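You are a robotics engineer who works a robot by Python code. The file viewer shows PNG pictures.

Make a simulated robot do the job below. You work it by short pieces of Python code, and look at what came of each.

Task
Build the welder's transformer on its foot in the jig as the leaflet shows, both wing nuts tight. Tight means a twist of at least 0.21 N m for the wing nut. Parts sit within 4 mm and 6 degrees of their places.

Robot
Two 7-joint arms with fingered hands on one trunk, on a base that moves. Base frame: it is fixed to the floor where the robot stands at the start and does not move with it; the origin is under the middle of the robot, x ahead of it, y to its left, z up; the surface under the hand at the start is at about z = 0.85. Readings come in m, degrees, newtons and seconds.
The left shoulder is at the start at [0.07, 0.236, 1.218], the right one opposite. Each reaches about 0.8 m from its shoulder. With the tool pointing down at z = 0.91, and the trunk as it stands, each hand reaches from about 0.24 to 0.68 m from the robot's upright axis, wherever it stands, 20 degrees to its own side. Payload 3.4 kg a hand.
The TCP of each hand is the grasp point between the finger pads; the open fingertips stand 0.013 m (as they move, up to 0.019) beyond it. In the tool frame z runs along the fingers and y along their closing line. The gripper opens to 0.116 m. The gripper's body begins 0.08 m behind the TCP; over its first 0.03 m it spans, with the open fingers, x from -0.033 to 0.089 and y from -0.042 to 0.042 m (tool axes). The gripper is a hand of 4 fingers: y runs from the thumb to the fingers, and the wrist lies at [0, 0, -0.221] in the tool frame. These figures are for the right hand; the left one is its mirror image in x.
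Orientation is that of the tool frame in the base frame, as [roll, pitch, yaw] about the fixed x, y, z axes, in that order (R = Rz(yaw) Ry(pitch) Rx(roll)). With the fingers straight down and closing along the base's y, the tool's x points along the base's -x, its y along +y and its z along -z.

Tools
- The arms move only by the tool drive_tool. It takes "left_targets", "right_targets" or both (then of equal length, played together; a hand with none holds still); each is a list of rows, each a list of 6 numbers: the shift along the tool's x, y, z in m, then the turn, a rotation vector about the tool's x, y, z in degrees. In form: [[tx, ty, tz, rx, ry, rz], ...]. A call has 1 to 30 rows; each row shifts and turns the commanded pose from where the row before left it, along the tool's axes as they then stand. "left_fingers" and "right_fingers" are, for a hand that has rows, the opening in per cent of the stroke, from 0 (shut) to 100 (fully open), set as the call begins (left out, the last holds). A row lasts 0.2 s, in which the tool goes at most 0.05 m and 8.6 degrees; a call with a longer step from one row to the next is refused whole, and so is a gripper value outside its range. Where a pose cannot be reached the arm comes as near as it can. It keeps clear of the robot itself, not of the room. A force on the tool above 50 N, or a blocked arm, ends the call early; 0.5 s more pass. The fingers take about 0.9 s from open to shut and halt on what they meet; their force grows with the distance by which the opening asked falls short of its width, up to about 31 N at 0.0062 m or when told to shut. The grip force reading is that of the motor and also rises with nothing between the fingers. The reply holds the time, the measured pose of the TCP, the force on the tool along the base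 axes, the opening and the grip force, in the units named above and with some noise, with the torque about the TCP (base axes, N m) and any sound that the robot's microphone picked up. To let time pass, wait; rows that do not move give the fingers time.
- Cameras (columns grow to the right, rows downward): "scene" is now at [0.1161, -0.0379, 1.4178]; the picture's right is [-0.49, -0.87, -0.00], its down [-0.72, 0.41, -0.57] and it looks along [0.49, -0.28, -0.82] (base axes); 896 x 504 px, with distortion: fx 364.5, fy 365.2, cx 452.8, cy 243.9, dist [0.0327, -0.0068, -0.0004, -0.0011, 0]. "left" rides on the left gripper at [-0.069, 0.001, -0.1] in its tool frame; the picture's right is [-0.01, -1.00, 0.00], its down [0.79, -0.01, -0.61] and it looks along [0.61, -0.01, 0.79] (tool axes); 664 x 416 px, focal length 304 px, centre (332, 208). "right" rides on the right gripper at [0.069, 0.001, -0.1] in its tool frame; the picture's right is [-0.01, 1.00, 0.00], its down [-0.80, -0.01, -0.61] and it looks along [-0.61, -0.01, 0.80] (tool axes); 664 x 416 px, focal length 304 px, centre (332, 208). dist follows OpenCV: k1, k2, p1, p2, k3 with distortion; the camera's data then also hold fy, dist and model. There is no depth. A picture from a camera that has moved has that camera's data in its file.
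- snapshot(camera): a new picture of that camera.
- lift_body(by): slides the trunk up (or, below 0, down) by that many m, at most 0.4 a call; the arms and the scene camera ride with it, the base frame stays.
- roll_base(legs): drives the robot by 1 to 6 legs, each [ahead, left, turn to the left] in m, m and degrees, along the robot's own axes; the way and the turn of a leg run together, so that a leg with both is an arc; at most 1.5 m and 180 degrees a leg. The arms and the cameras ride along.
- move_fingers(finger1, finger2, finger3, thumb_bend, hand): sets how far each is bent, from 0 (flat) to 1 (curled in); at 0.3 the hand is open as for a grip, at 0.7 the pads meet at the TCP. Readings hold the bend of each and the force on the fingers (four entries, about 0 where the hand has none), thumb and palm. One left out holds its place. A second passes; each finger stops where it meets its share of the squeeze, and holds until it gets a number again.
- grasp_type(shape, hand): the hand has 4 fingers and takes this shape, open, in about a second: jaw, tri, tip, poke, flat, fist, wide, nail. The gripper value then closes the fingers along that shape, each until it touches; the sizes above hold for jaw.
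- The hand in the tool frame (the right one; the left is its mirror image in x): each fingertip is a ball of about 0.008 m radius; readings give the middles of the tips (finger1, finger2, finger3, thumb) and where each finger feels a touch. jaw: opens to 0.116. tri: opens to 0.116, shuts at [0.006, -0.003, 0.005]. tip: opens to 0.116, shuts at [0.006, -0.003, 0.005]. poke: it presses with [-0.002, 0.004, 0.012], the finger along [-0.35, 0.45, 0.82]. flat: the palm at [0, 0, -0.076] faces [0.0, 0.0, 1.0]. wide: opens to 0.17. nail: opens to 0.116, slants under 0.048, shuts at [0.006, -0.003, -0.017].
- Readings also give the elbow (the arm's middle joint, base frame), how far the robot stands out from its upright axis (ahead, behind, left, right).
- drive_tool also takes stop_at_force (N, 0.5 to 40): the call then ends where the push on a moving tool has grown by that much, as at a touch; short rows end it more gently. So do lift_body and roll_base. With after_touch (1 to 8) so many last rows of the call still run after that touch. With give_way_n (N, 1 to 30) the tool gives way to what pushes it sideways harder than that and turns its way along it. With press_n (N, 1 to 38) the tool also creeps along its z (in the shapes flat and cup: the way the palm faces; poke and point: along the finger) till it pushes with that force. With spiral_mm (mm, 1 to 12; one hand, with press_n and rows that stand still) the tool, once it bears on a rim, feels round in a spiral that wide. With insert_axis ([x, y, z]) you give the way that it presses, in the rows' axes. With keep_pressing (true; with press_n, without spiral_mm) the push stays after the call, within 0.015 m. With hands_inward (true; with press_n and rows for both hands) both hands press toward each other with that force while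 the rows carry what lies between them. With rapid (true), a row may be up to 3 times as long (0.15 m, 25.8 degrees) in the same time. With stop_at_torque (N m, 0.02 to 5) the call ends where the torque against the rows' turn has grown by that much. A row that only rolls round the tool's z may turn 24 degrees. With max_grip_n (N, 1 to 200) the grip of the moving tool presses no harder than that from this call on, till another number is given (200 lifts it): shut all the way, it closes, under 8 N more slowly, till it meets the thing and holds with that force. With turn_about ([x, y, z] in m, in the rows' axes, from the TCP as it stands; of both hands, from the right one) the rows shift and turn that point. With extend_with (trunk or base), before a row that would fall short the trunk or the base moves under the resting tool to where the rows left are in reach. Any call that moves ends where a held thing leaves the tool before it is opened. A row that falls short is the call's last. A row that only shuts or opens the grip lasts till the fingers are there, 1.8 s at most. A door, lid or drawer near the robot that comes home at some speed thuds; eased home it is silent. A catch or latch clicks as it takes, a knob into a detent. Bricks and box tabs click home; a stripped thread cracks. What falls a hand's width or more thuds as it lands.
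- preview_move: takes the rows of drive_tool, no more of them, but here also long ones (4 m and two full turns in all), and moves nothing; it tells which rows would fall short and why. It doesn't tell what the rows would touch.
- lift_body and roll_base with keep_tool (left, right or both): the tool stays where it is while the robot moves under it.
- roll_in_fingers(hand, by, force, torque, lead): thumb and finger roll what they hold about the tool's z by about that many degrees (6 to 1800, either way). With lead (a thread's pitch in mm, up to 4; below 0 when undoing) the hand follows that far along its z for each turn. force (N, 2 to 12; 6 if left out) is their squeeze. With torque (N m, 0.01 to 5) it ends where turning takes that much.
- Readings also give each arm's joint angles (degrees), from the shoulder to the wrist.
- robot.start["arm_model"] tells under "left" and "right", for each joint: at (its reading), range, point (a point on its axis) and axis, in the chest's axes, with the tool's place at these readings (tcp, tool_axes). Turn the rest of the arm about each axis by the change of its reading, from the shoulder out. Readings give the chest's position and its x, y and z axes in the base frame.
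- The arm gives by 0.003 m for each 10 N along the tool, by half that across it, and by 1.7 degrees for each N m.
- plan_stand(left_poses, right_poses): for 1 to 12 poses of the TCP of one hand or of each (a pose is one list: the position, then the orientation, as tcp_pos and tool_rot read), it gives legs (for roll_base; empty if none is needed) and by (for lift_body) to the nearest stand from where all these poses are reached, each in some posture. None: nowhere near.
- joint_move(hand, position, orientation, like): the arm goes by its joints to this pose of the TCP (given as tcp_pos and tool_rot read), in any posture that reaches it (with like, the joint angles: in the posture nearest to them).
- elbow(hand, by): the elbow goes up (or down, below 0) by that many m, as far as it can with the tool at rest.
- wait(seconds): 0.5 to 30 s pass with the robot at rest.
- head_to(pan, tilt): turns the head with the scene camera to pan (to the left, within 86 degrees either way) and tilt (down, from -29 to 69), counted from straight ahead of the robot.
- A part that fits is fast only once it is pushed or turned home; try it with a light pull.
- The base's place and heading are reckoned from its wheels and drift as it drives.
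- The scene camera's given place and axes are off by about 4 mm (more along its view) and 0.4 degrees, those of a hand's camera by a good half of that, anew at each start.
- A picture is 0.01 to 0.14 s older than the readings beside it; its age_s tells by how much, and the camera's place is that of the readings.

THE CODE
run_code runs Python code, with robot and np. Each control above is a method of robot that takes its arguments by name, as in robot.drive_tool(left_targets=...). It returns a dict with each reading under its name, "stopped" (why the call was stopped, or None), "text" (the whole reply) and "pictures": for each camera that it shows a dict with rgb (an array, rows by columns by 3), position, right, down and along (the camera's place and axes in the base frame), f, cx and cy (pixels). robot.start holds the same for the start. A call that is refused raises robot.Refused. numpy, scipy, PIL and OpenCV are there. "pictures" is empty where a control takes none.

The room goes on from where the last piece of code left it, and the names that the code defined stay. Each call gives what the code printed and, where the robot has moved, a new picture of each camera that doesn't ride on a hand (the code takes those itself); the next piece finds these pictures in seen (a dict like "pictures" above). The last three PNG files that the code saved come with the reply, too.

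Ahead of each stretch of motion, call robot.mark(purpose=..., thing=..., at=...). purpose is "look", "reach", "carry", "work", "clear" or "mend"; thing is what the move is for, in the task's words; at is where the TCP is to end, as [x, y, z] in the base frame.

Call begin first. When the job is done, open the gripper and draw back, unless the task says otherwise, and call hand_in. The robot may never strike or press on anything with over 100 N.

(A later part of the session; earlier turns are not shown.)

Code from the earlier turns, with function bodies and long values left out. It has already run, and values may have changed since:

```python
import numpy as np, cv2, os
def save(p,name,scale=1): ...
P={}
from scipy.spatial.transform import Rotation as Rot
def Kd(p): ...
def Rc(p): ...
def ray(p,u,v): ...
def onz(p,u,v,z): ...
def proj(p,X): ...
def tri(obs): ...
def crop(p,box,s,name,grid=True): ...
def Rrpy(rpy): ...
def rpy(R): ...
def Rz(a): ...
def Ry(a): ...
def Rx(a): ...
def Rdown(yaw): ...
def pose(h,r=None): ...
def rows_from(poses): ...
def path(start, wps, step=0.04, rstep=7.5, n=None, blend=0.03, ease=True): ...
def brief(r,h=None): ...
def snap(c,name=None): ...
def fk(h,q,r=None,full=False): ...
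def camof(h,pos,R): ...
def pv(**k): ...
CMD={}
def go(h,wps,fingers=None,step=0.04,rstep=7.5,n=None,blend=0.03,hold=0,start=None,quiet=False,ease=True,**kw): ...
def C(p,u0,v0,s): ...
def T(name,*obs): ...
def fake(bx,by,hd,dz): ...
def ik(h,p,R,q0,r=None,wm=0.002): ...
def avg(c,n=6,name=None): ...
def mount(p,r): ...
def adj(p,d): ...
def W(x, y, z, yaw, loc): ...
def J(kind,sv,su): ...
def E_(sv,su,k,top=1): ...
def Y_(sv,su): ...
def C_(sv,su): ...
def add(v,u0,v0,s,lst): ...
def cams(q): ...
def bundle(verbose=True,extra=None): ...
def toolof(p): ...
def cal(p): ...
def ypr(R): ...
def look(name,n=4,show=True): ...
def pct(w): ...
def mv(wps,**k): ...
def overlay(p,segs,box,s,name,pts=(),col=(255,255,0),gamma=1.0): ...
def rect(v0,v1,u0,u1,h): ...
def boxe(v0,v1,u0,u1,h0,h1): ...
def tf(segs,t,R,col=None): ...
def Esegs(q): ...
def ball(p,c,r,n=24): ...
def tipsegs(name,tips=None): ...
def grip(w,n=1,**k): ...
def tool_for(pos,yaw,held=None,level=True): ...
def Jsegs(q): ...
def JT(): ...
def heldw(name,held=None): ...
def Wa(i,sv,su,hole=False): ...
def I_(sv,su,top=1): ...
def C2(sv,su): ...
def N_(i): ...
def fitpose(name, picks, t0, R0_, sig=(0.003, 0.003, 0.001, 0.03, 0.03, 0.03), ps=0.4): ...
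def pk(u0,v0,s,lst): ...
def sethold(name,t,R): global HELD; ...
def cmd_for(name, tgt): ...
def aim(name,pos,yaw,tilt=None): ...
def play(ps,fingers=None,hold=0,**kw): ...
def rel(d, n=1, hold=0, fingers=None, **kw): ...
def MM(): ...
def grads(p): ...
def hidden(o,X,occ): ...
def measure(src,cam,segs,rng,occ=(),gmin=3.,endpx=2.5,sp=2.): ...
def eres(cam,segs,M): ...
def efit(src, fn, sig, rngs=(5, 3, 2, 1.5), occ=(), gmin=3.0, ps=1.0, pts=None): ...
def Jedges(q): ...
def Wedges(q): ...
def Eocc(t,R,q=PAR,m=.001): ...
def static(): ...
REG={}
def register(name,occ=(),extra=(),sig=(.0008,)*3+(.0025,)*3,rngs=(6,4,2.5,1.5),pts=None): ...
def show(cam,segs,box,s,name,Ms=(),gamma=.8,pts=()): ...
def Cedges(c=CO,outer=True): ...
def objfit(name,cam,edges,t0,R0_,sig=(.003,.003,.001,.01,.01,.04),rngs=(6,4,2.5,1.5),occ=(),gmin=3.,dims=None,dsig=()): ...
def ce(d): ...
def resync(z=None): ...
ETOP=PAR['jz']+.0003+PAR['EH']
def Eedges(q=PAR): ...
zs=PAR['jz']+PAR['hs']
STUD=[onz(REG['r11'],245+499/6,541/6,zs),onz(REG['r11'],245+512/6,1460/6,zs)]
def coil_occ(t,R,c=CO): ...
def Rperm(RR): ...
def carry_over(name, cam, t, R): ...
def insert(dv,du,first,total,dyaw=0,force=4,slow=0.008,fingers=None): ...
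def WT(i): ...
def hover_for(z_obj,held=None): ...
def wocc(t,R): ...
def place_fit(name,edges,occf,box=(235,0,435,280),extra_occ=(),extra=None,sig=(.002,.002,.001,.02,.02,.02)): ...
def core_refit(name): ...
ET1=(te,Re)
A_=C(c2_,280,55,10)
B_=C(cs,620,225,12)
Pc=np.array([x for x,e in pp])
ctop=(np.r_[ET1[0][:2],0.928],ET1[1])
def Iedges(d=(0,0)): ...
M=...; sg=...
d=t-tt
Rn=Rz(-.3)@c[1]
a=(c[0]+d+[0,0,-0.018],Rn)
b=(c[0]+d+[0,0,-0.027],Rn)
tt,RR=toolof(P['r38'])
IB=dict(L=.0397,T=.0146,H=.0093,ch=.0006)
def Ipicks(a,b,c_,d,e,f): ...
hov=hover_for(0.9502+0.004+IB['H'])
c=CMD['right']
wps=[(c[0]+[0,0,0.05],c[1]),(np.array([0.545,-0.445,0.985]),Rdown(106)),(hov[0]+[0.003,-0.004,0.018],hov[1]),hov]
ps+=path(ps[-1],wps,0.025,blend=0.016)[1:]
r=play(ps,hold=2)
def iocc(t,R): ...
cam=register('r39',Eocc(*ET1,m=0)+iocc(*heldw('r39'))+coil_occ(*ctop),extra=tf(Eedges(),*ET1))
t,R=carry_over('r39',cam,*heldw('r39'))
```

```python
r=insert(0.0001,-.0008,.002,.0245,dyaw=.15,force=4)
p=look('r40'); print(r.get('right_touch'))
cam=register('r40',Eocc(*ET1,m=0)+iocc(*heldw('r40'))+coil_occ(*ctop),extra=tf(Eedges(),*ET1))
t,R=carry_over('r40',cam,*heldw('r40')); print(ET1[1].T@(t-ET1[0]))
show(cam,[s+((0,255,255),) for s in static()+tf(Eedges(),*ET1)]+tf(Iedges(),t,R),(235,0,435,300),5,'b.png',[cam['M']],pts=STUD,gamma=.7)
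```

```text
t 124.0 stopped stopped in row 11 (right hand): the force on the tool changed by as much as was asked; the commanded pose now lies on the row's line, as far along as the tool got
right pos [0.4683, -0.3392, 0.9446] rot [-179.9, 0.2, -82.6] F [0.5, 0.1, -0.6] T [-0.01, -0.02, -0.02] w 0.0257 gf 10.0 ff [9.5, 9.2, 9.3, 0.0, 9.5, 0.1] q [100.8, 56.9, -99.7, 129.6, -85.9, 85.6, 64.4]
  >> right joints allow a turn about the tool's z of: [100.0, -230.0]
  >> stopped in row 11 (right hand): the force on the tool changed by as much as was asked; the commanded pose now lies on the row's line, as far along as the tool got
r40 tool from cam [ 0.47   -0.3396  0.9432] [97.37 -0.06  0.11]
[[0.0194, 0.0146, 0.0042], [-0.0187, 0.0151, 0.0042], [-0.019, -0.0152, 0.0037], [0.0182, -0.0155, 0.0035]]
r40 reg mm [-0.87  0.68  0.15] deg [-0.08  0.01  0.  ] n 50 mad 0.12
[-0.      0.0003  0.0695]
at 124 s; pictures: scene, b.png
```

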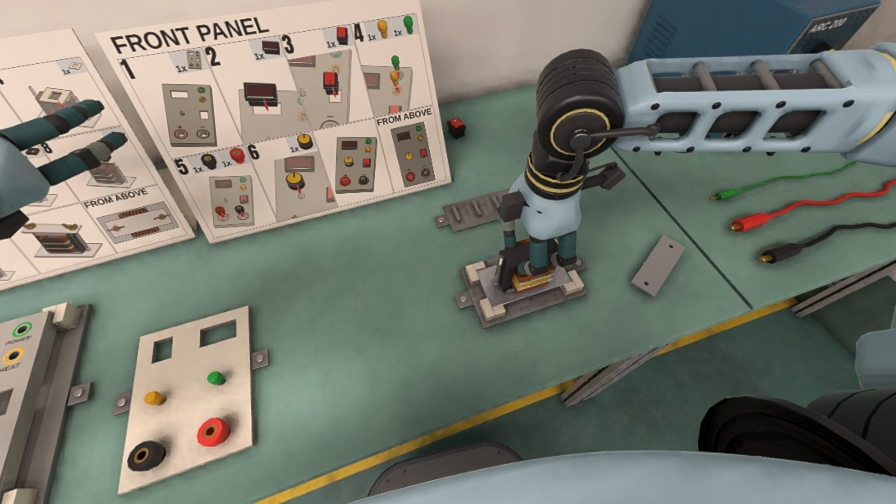

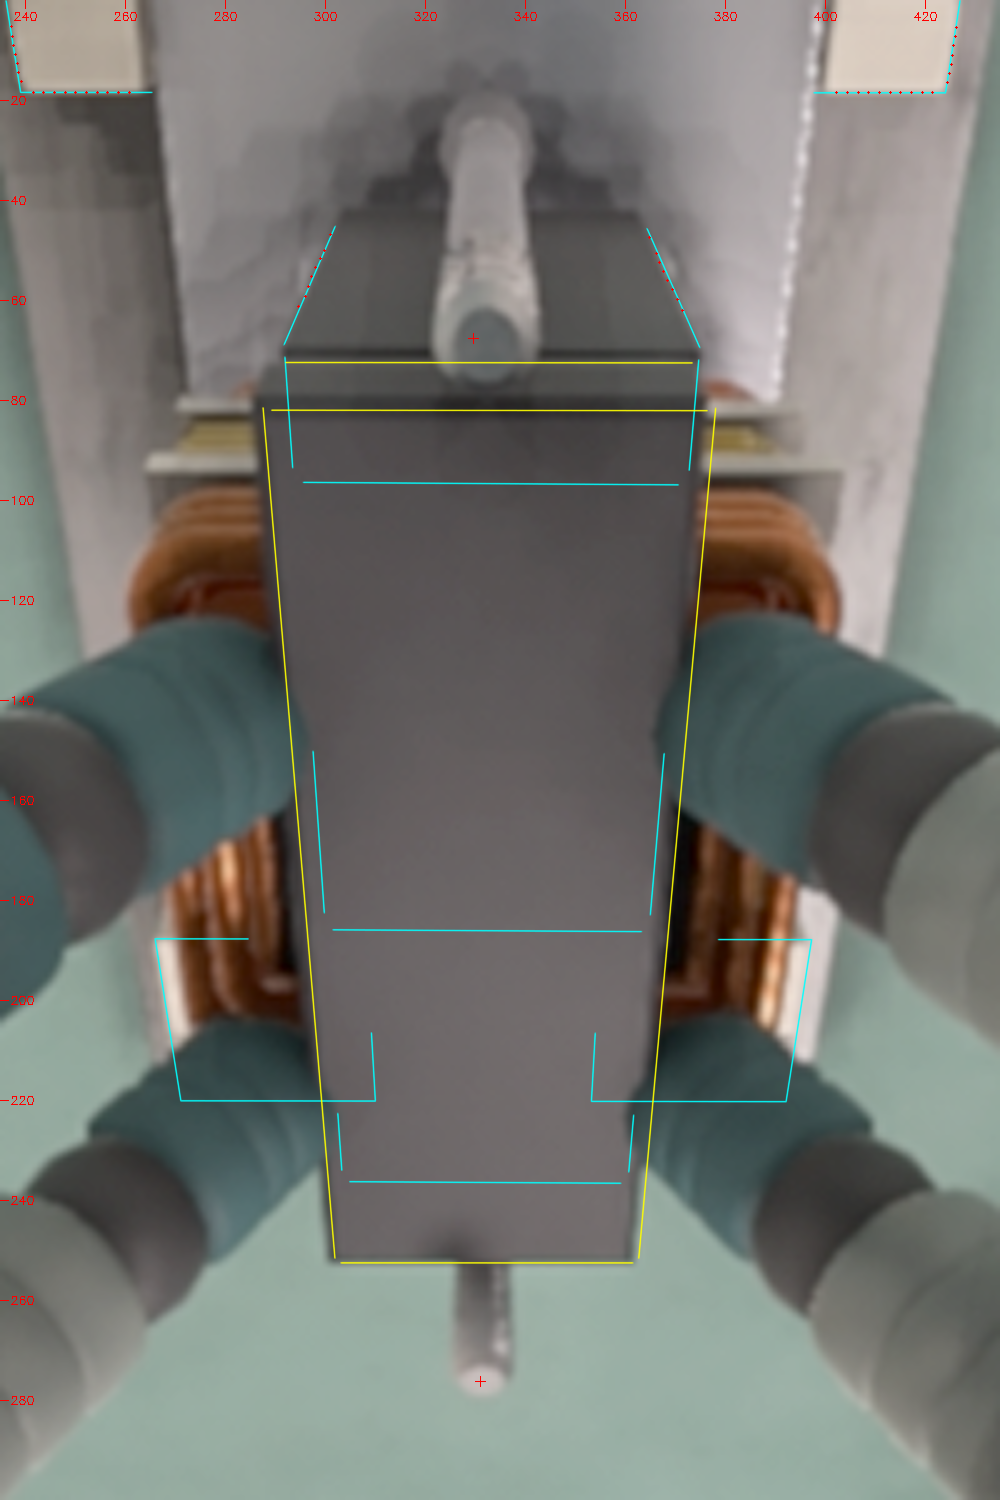

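```python
r=rel([-0.0005,-0.00005,-0.0009],hold=1)
robot.mark(purpose="clear",thing="I bar",at=[0.468,-0.339,0.98])
r=grip(0.040)
c=CMD['right']
r=play(path(c,[(np.r_[c[0][:2],0.980],c[1])],0.022),fingers=0.052)
p=look('r41')
itop=(np.r_[ET1[0][:2],ETOP+.0098],ET1[1])
cam=register('r41',Eocc(*ET1,m=0)+iocc(*itop)+coil_occ(*ctop),extra=tf(Eedges(),*ET1))
show(cam,[s+((0,255,255),) for s in static()+tf(Eedges(),*ET1)]+tf(Iedges(),*itop),(235,0,435,260),5,'b.png',[cam['M']],pts=STUD,gamma=.7)
crop(P['r41'],(275,0,395,250),6,'a.png')
```

```text
t 124.6 stopped None
right pos [0.4682, -0.3388, 0.9445] rot [-179.9, 0.2, -82.5] F [-0.3, 0.3, 1.1] T [-0.03, 0.0, 0.02] w 0.0257 gf 10.1 ff [9.6, 9.2, 9.5, 0.0, 9.5, 0.0] q [100.7, 56.8, -99.7, 129.6, -86.0, 85.5, 64.4]
  >> right joints allow a turn about the tool's z of: [100.0, -230.0]
t 125.6 stopped None
right pos [0.468, -0.3391, 0.9441] rot [-179.9, 0.2, -82.5] F [-0.1, 0.5, 1.6] T [0.02, 0.01, -0.04] w 0.0396 gf 0.1 ff [0.0, 0.1, 0.0, 0.0, 0.0, 0.0] q [100.7, 56.9, -99.7, 129.7, -86.0, 85.4, 64.4]
  >> right joints allow a turn about the tool's z of: [100.0, -230.0]
t 127.1 stopped None
right pos [0.4682, -0.3384, 0.9793] rot [-179.9, 0.2, -82.5] F [-0.7, 0.1, -0.6] T [0.01, 0.0, -0.01] w 0.0513 gf 0.1 ff [0.1, 0.1, 0.0, 0.1, 0.0, 0.0] q [103.9, 57.2, -95.9, 129.2, -80.5, 89.5, 63.9]
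  >> right joints allow a turn about the tool's z of: [110.0, -230.0]
r41 tool from cam [ 0.4681 -0.3407  0.978 ] [97.47 -0.04  0.21]
r41 reg mm [-0.14  0.76  0.39] deg [-0.12 -0.02  0.01] n 78 mad 0.1
at 127 s; pictures: scene, b.png, a.png
```

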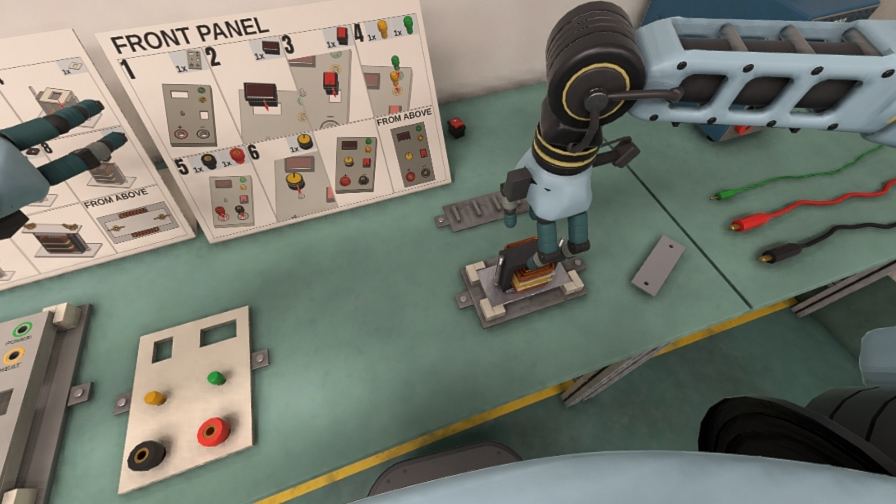

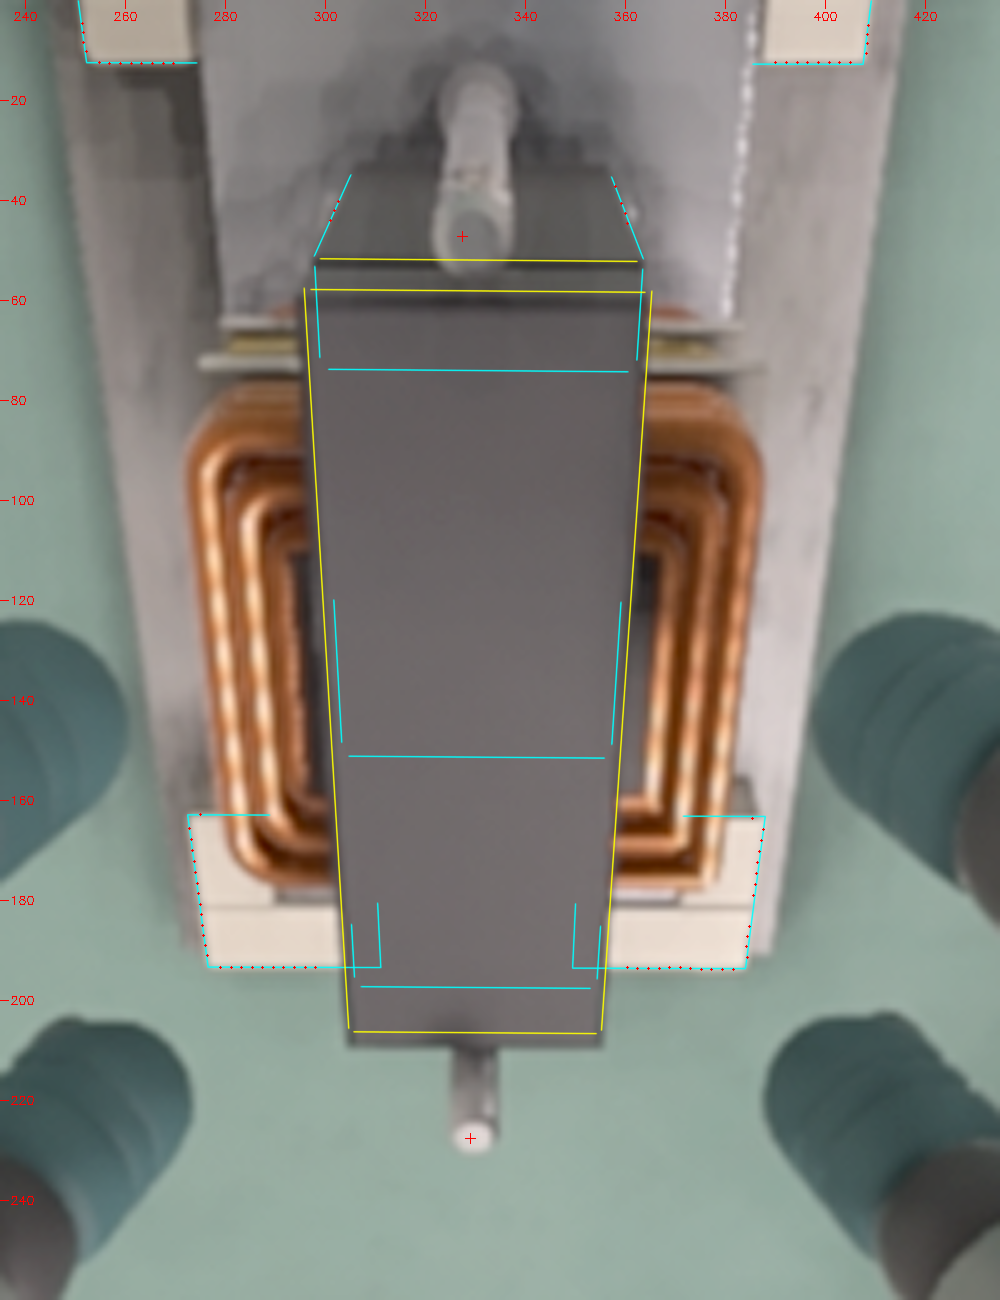

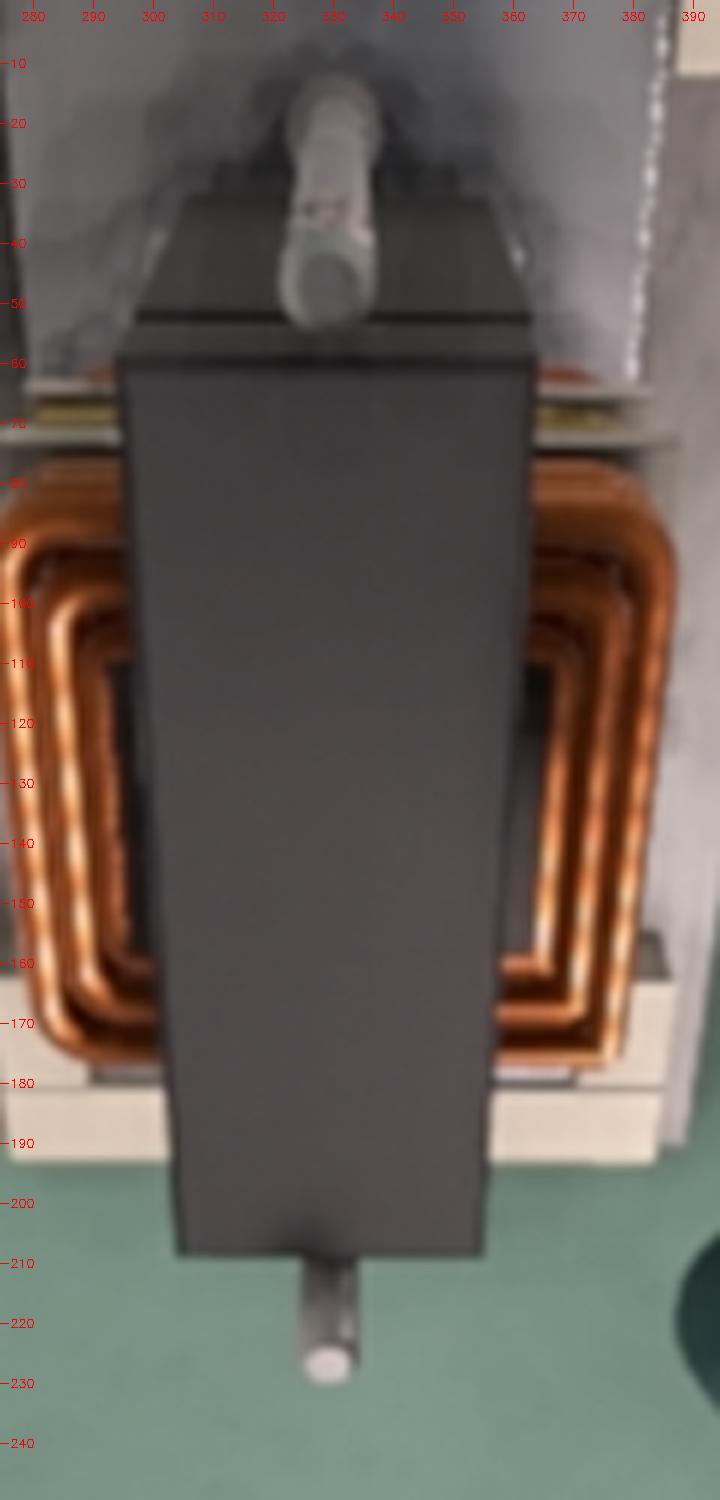

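```python
PLc=Pc[:4].mean(0); du=Pc[4]-Pc[5]; PLyaw=np.degrees(np.arctan2(-du[0],du[1])); print(PLc,PLyaw)
c=CMD['right']
g=np.r_[PLc[:2],0.863];Rg=Rdown(90+PLyaw)
wps=[(np.array([0.46,-0.47,0.977]),Rdown(114)),(g+[0,0,0.068],Rg),(g+[0,0,0.03],Rg)]
ps=path(c,wps,0.032,blend=0.02)
res=pv(right_targets=rows_from(ps+[(g,Rg)])); print(res)
if res.startswith('every'):
    robot.mark(purpose="reach",thing="top plate",at=list(map(float,g)))
    r=play(ps,hold=1)
    p=look('r42'); save(p,'a.png',2); crop(p,(270,20,395,260),6,'b.png')
```

```text
[ 0.4495 -0.5594  0.8592] 36.453898888811
every row is in reach
t 129.6 stopped None
right pos [0.4492, -0.5598, 0.8913] rot [179.9, 0.0, -53.4] F [-0.2, -0.3, 0.1] T [0.02, 0.0, 0.01] w 0.0513 gf 0.0 ff [0.0, 0.0, 0.0, 0.0, 0.1, 0.1] q [91.4, 96.5, -100.0, 125.2, -95.2, 83.2, -7.8]
  >> right joints allow a turn about the tool's z of: [180.0, -160.0]
r42 tool from cam [ 0.4496 -0.5604  0.8915] [126.56  -0.21  -0.18]
at 130 s; pictures: scene, a.png, b.png
```

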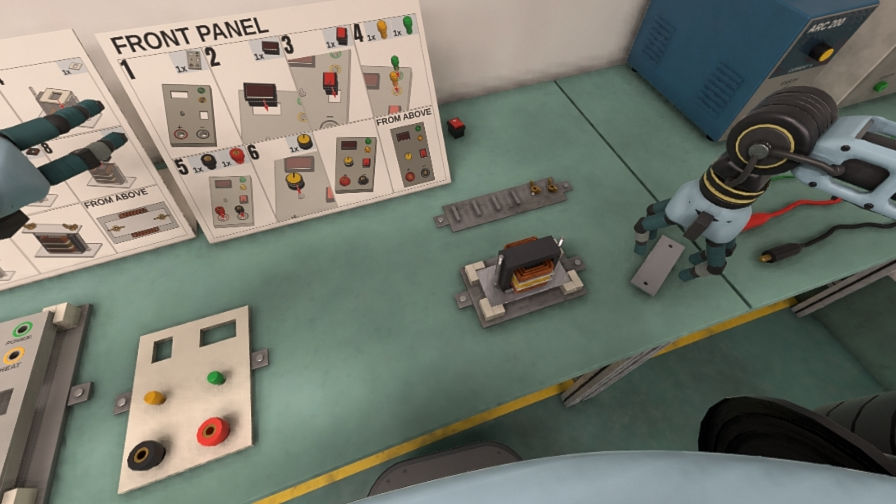

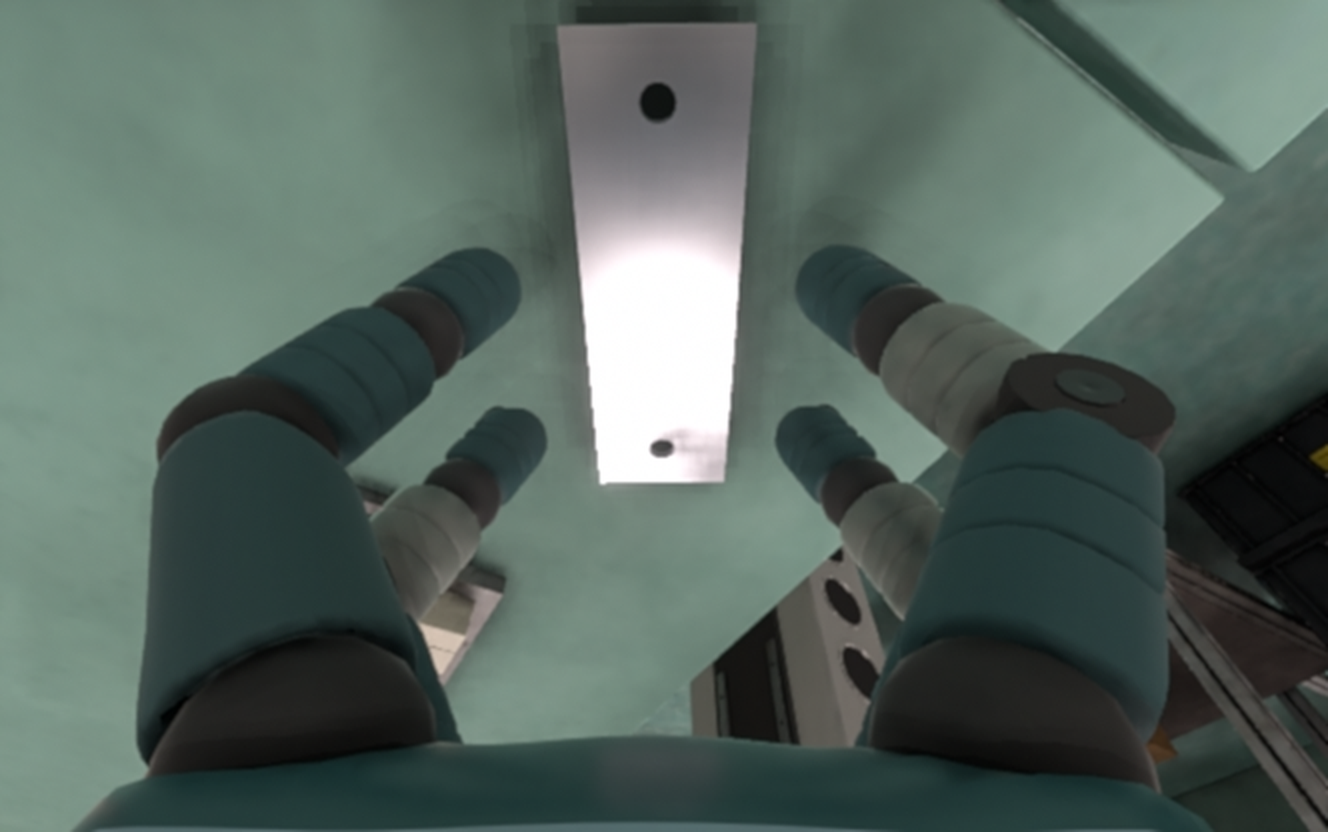

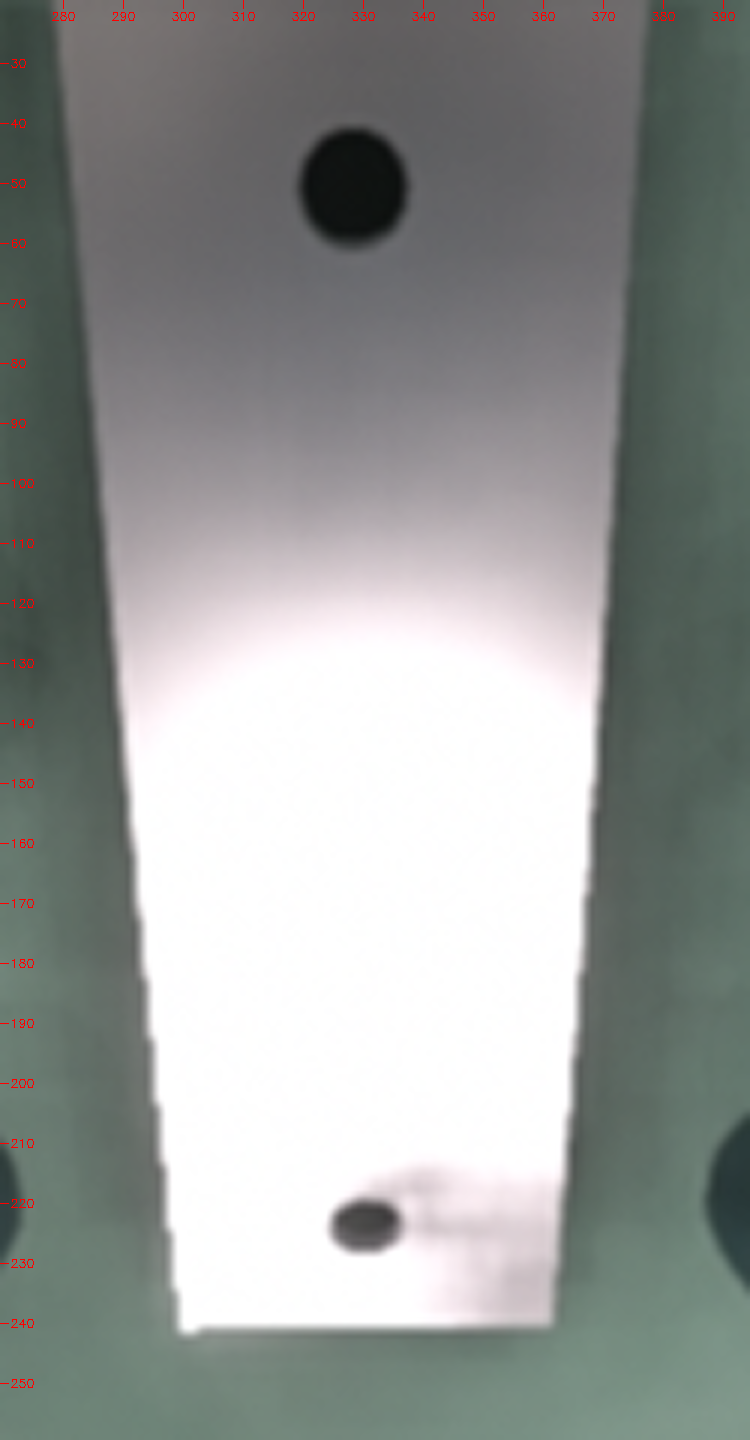

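```python
cam=cal('r42');tt,RR=toolof(P['r42'])
D_=C(cam,270,20,6)
for a,b,c_ in [((967,325),(318,689),(366,1225)),((292,822),(615,243),(354,188)),((984,83),(418,851),(553,1326)),((1177,395),(131,674),(179,1329))]:
    print(tri([A_(*a),B_(*b),D_(*c_)]))
PL=dict(L=.0583,T=.0187,s=.0451,r=.0035)
def circ(v,u,h,r,n=12):
    ps=[(v+r*np.cos(a),u+r*np.sin(a),h) for a in np.linspace(0,2*np.pi,n+1)]; return list(zip(ps[:-1],ps[1:]))
def Pedges(d=(0,0,0)):
    L,T_=PL['L']+d[0],PL['T']+d[1]; return rect(-T_,T_,-L,L,0)
def hole_px(p,u,v,rad,dark=True):
    # centroid and radii of a dark blob
    g=np.asarray(p['rgb'],float).mean(2);u0,v0=int(u-rad),int(v-rad);w=g[v0:v0+2*rad+1,u0:u0+2*rad+1]
    w=cv2.resize(w,None,fx=8,fy=8,interpolation=cv2.INTER_CUBIC)
    bg=np.median(np.r_[w[0],w[-1],w[:,0],w[:,-1]]);lo=np.percentile(w,3)
    m=(w<(bg+lo)/2).astype(np.uint8);cn=max(cv2.findContours(m,cv2.RETR_EXTERNAL,cv2.CHAIN_APPROX_NONE)[0],key=len)
    (x,y),(a,b),an=cv2.fitEllipse(cn); return u0+(x+.5)/8,v0+(y+.5)/8,a/16,b/16
h1=hole_px(P['r42'],329,51,14);h2=hole_px(P['r42'],331,224,9);print(h1,h2)
picks=[((0,-PL['s'],0),*h1[:2]),((0,PL['s'],0),*h2[:2])]
t,R=fitpose('r42',picks,PLc,Rz(PLyaw),sig=(.003,.003,.003,.002,.002,.03),ps=.2)
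print(t,'in tool',RR.T@(t-tt))
t,R,M,sg=objfit('r42',cam,Pedges,t,R,rngs=(3,2,1.5),sig=(.0003,.0002,.0002,.002,.002,.005),dsig=(.001,.001,.001))
show(cam,sg+tf(circ(0,-PL['s'],0,PL['r'])+circ(0,PL['s'],0,PL['r']),t,R),(270,0,395,250),6,'b.png',[M])
```

```text
(array([ 0.423 , -0.5236,  0.8582]), [array([-0.2,  0.2]), array([0. , 0.2]), array([-0.3,  0.3])])
(array([ 0.4765, -0.596 ,  0.8584]), [array([-0. ,  0.1]), array([0.1, 0.1]), array([-0.3,  0. ])])
(array([ 0.4   , -0.5239,  0.8584]), [array([-0.4,  0.1]), array([-0.1,  0.1]), array([-0.1,  0.5])])
(array([ 0.4301, -0.5014,  0.8584]), [array([-0.4, -0. ]), array([-0.2,  0. ]), array([-0.2,  0.5])])
(328.9372034072876, 51.12657070159912, 8.847973823547363, 9.629390716552734) (331.1646537780762, 224.19487953186035, 4.328814506530762, 5.838725566864014)
shift mm [-0.22 -0.27 -1.54] turn [-0.   -0.    0.06] rms 0.0
[ 0.4495 -0.5598  0.8577] in tool [-0.0005 -0.0005  0.0338]
obj [ 0.4495 -0.5596  0.8577] yaw 36.42 lean [ 0.04 -0.06] | shift [0.08 0.12 0.06] [ 0.07  0.   -0.1 ] dims [0.09 0.03 0.  ] sd [0.04 0.12 0.18] [0.11 0.11 0.07] n 303 mad 0.18
at 130 s; pictures: b.png
```

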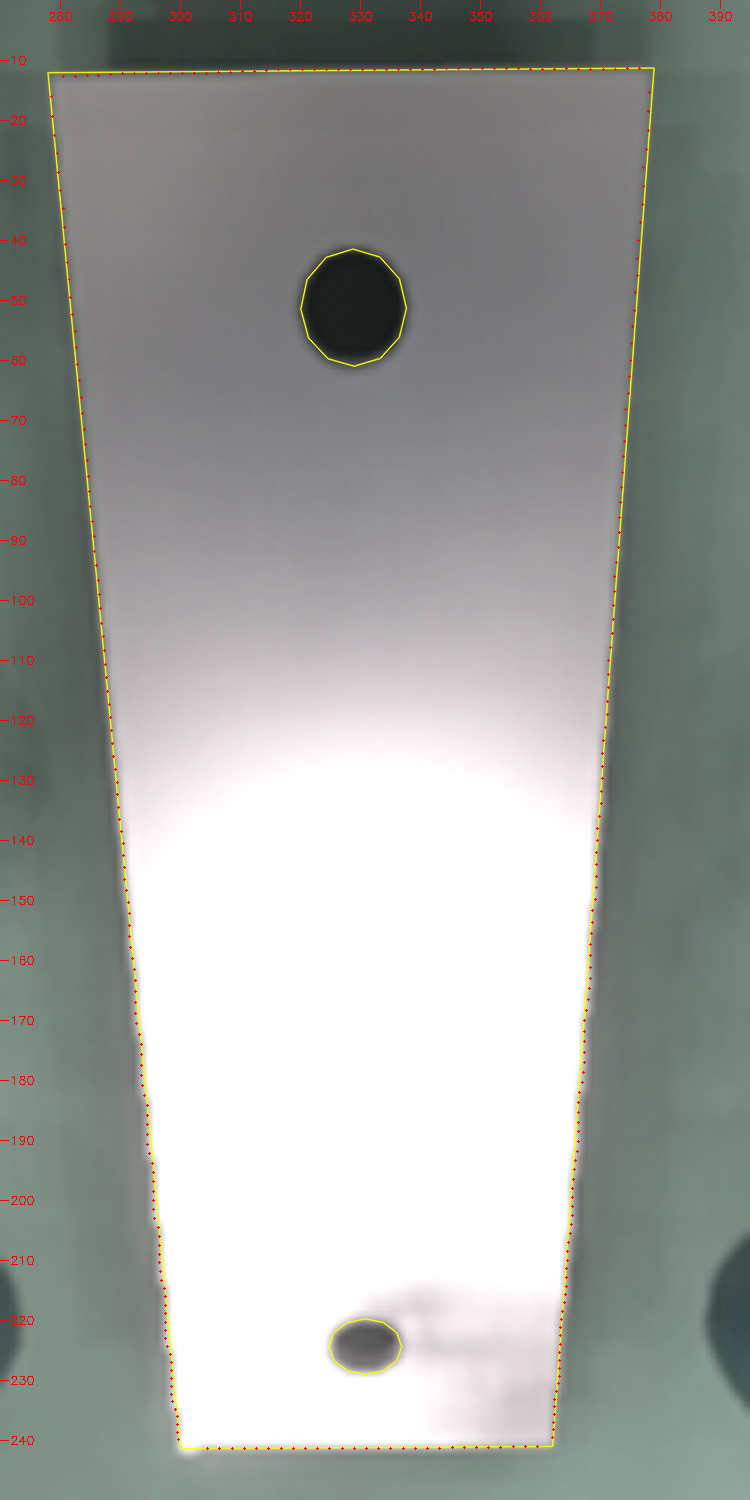

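```python
c=CMD['right']; d=t-tt; d[2]=0
Rn=Rz(-.1)@c[1]
a=(c[0]+d+[0,0,-0.023],Rn); b=(c[0]+d+[0,0,-0.032],Rn)
ps=path(c,[a],n=5,ease=False)+path(a,[b],n=5,ease=False)[1:]
r=play(ps,fingers=0.045,stop_at_force=3); resync()
print(r['right_fingertips'],r.get('right_touch'))
r=grip(0.0,n=7,max_grip_n=6,press_n=5); resync(); print(r['right_fingertips'],r.get('right_touch'))
p=look('r43'); save(p,'a.png',2)
```

```text
t 132.3 stopped stopped in row 10 (right hand): the force on the tool changed by as much as was asked; the commanded pose now lies on the row's line, as far along as the tool got
right pos [0.4508, -0.5581, 0.8637] rot [179.9, -0.2, -53.5] F [0.3, -0.2, 1.3] T [-0.03, -0.04, -0.02] w 0.0454 gf 0.1 ff [0.0, 0.0, 0.0, 0.0, 1.4, 0.0] q [87.9, 95.1, -102.4, 124.0, -98.2, 77.9, -6.9]
  >> right joints allow a turn about the tool's z of: [180.0, -160.0]
  >> stopped in row 10 (right hand): the force on the tool changed by as much as was asked; the commanded pose now lies on the row's line, as far along as the tool got
[[0.0189, 0.0299, 0.0032], [-0.0193, 0.0301, 0.0036], [-0.019, -0.0303, 0.0037], [0.0193, -0.0304, 0.0036]] [None, None, None, [0.0178, -0.0331, 0.0131]]
t 135.1 stopped None
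right pos [0.4506, -0.5584, 0.8636] rot [179.8, -0.1, -53.4] F [-0.1, -0.9, 5.8] T [0.01, 0.04, 0.02] w 0.0349 gf 6.4 ff [5.8, 6.2, 6.9, 0.1, 5.8, 0.1] q [87.8, 95.0, -102.3, 123.8, -98.1, 78.0, -7.2]
  >> right joints allow a turn about the tool's z of: [180.0, -160.0]
[[0.0189, 0.0237, 0.0037], [-0.0189, 0.0256, 0.0046], [-0.0184, -0.0241, 0.0042], [0.0188, -0.0238, 0.004]] [[0.0188, 0.0199, 0.0051], [-0.0188, 0.0202, 0.0065], [-0.0194, -0.0207, 0.0069], [0.0188, -0.0197, 0.0068]]
r43 tool from cam [ 0.4508 -0.5606  0.8641] [126.51  -0.15  -0.21]
at 135 s; pictures: scene, a.png
```

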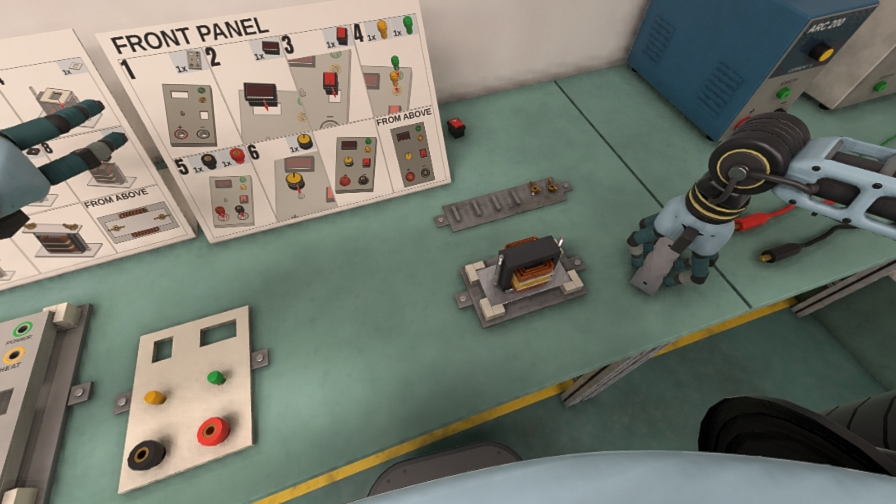

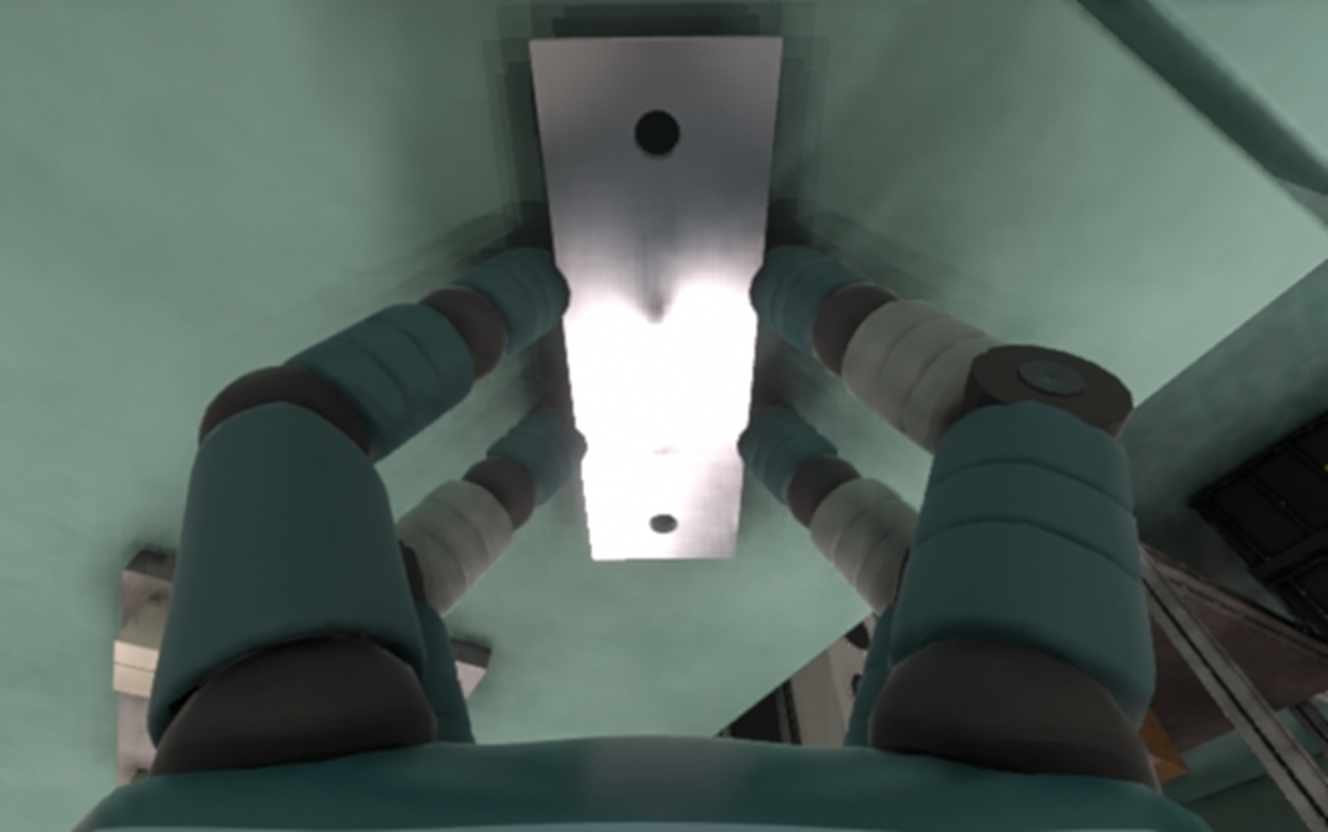

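```python
def plate_in(name,cam,t0,R0_):
    uv=proj(cam,[t0+R0_@[0,-PL['s'],0],t0+R0_@[0,PL['s'],0]])
    h1=hole_px(P[name],*uv[0],17);h2=hole_px(P[name],*uv[1],11)
    def pts(x,cam_):
        t=t0+R0_@x[:3];R=R0_@Rot.from_rotvec(x[3:6]).as_matrix()
        return ((proj(cam,[t+R@[0,-PL['s'],0],t+R@[0,PL['s'],0]])-np.array([h1[:2],h2[:2]]))/.25).ravel()
    def T_(x): return t0+R0_@x[:3],R0_@Rot.from_rotvec(x[3:6]).as_matrix()
    fn=lambda x:(cam,tf(Pedges(),*T_(x)))
    x,sd,M,e=efit(P[name],fn,(.002,.002,.002,.02,.02,.02),(5,3,2,1.5),pts=pts)
    t,R=T_(x); print('plate',t.round(4),'yaw',round(np.degrees(np.arctan2(R[1,0],R[0,0])),2),'lean',np.degrees(R[:2,2]).round(2),'sd',(sd[:3]*1e3).round(2),np.degrees(sd[3:]).round(2),'holes',np.round(h1,1),np.round(h2,1),pts(x,cam).round(1))
    return t,R,M,fn(x)[1]+tf(circ(0,-PL['s'],0,PL['r'])+circ(0,PL['s'],0,PL['r']),t,R)
tt,RR=toolof(P['r43'])
t,R,M,sg=plate_in('r43',cal('r43'),tt+RR@[0,0,.0055],Rperm(RR)); print('in tool',RR.T@(t-tt),np.degrees(Rot.from_matrix(Rperm(RR).T@R).as_rotvec()).round(2))
robot.mark(purpose="carry",thing="top plate",at=[0.469,-0.341,0.948])
r=rel([0,0,0.012],n=4,hold=1); print(r['right_fingertips'],r.get('right_touch'))
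p=look('r44');tt,RR=toolof(P['r44'])
t,R,M,sg=plate_in('r44',cal('r44'),tt+RR@[0,0,.0055],Rperm(RR)); print('in tool',RR.T@(t-tt),np.degrees(Rot.from_matrix(Rperm(RR).T@R).as_rotvec()).round(2))
show(cal('r44'),sg,(230,0,430,290),4,'a.png',[M])
```

```text
plate [ 0.451  -0.5606  0.8598] yaw 36.55 lean [-0.22 -0.48] sd [0.04 0.04 0.13] [0.13 0.57 0.05] holes [328.6  66.8  11.1  11.4] [331.8 261.9   4.6   6.6] [ 0.1  0.8 -0.8  0.4]
in tool [ 0.0001 -0.0001  0.0043] [ 0.33 -0.71  0.05]
t 136.3 stopped None
right pos [0.4498, -0.5595, 0.8735] rot [179.8, -0.2, -53.5] F [-1.0, 1.2, -1.2] T [0.01, 0.05, -0.01] w 0.0348 gf 6.6 ff [4.7, 4.8, 4.6, 0.1, 4.9, 0.1] q [88.5, 95.7, -100.8, 124.5, -97.1, 79.8, -7.3]
  >> right joints allow a turn about the tool's z of: [180.0, -160.0]
[[0.0189, 0.0237, 0.0037], [-0.0197, 0.0242, 0.0042], [-0.0184, -0.0241, 0.0042], [0.0188, -0.0238, 0.004]] [[0.0191, 0.0192, 0.0038], [-0.019, 0.0181, 0.0042], [-0.0195, -0.0188, 0.0036], [0.0189, -0.0191, 0.0046]]
r44 tool from cam [ 0.4509 -0.5606  0.8741] [126.44  -0.1   -0.21]
plate [ 0.4512 -0.5606  0.8694] yaw 36.19 lean [-0.4  -0.53] sd [0.04 0.04 0.13] [0.12 0.52 0.04] holes [329.   66.1  10.7  11.3] [331.1 261.4   4.6   6.9] [ 0.3  2.1 -0.8  0.1]
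in tool [ 0.0001 -0.0002  0.0046] [ 0.31 -0.84 -0.25]
at 136 s; pictures: scene, a.png
```

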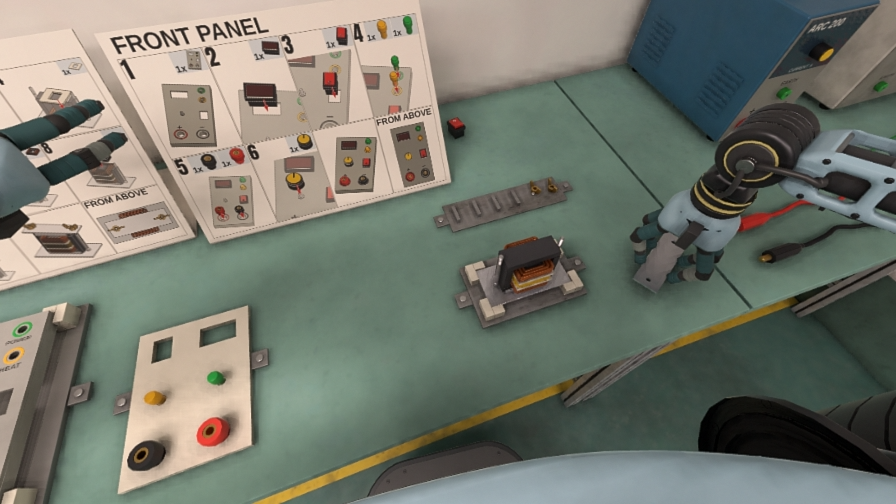

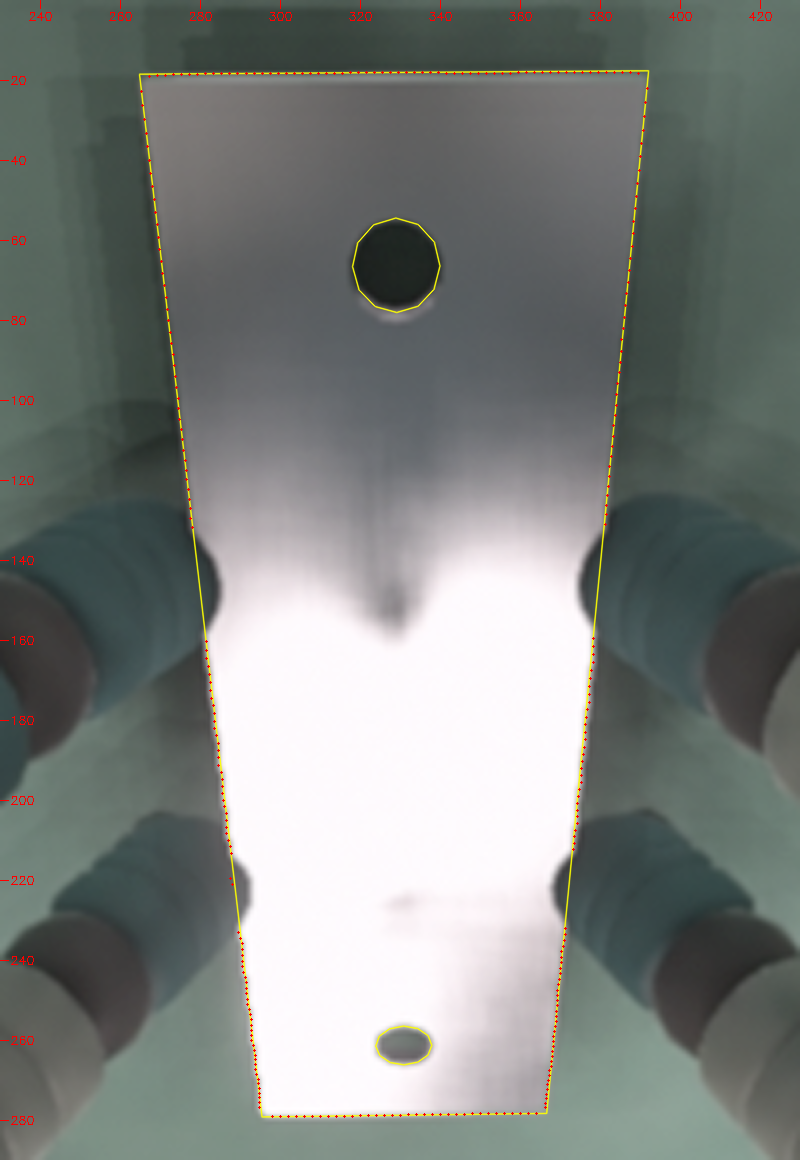

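```python
def jf(X): return (JT()[1].T@(np.array(X)-JT()[0]))
for nm,a,b in [('r41',(329.8,47.3),(329.5,227.5)),('r36',(235+553/6,317/6),(235+571/6,1386/6)),('r40',(235+487/5,341/5),(235+483/5,1381/5))]:
    print(nm,jf(onz(REG[nm],*a,zs)).round(4),jf(onz(REG[nm],*b,zs)).round(4))
STUD=[np.mean([onz(REG['r41'],329.8,47.3,zs),onz(REG['r36'],235+553/6,317/6,zs),onz(REG['r40'],235+487/5,341/5,zs)],0),
      np.mean([onz(REG['r41'],329.5,227.5,zs),onz(REG['r36'],235+571/6,1386/6,zs),onz(REG['r40'],235+483/5,1381/5,zs)],0)]
SM=(STUD[0]+STUD[1])/2; du=STUD[1]-STUD[0]; SYAW=np.degrees(np.arctan2(-du[0],du[1])); print(SM,SYAW,np.linalg.norm(du))
sethold('r44',t+R@[0,.0002,0],R)
h=tool_for(np.r_[SM[:2],zs+.0062],SYAW); hov=(h[0]-np.array([0.0006,0.0002,-0.001]),h[1]); c=CMD['right']
wps=[(c[0]+[0,0,0.06],c[1]),(np.array([0.458,-0.49,0.987]),Rdown(117)),(hov[0]+[0,0,0.028],hov[1]),hov]
ps=path(c,wps,0.025,blend=0.015)
print(hov[0],pv(right_targets=rows_from(ps)))
r=play(ps,hold=2); print(r.get('right_touch'))
p=look('r45'); save(p,'a.png',2)
```

```text
r41 [-0.0006 -0.0449  0.079 ] [-0.0001  0.0455  0.079 ]
r36 [-0.0003 -0.0453  0.079 ] [-0.0003  0.0454  0.079 ]
r40 [-0.0005 -0.0448  0.079 ] [-0.0002  0.0457  0.079 ]
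[ 0.4689 -0.3412  0.9502] 6.69578472517833 0.0905319548816838
[ 0.4681 -0.3415  0.9621] every row is in reach
t 139.7 stopped None
right pos [0.4699, -0.3434, 0.9615] rot [-179.9, 0.1, -82.9] F [-0.7, -0.5, -1.4] T [-0.02, 0.01, -0.01] w 0.0347 gf 6.0 ff [4.5, 5.2, 5.3, 0.0, 4.5, 0.0] q [97.9, 58.0, -92.5, 129.6, -84.2, 90.4, 64.1]
  >> right joints allow a turn about the tool's z of: [110.0, -230.0]
[[0.019, 0.019, 0.0039], [-0.0193, 0.018, 0.0036], [-0.0193, -0.0181, 0.0044], [0.0193, -0.0186, 0.004]]
r45 tool from cam [ 0.4687 -0.3433  0.9614] [97.02  0.11  0.09]
at 140 s; pictures: scene, a.png
```

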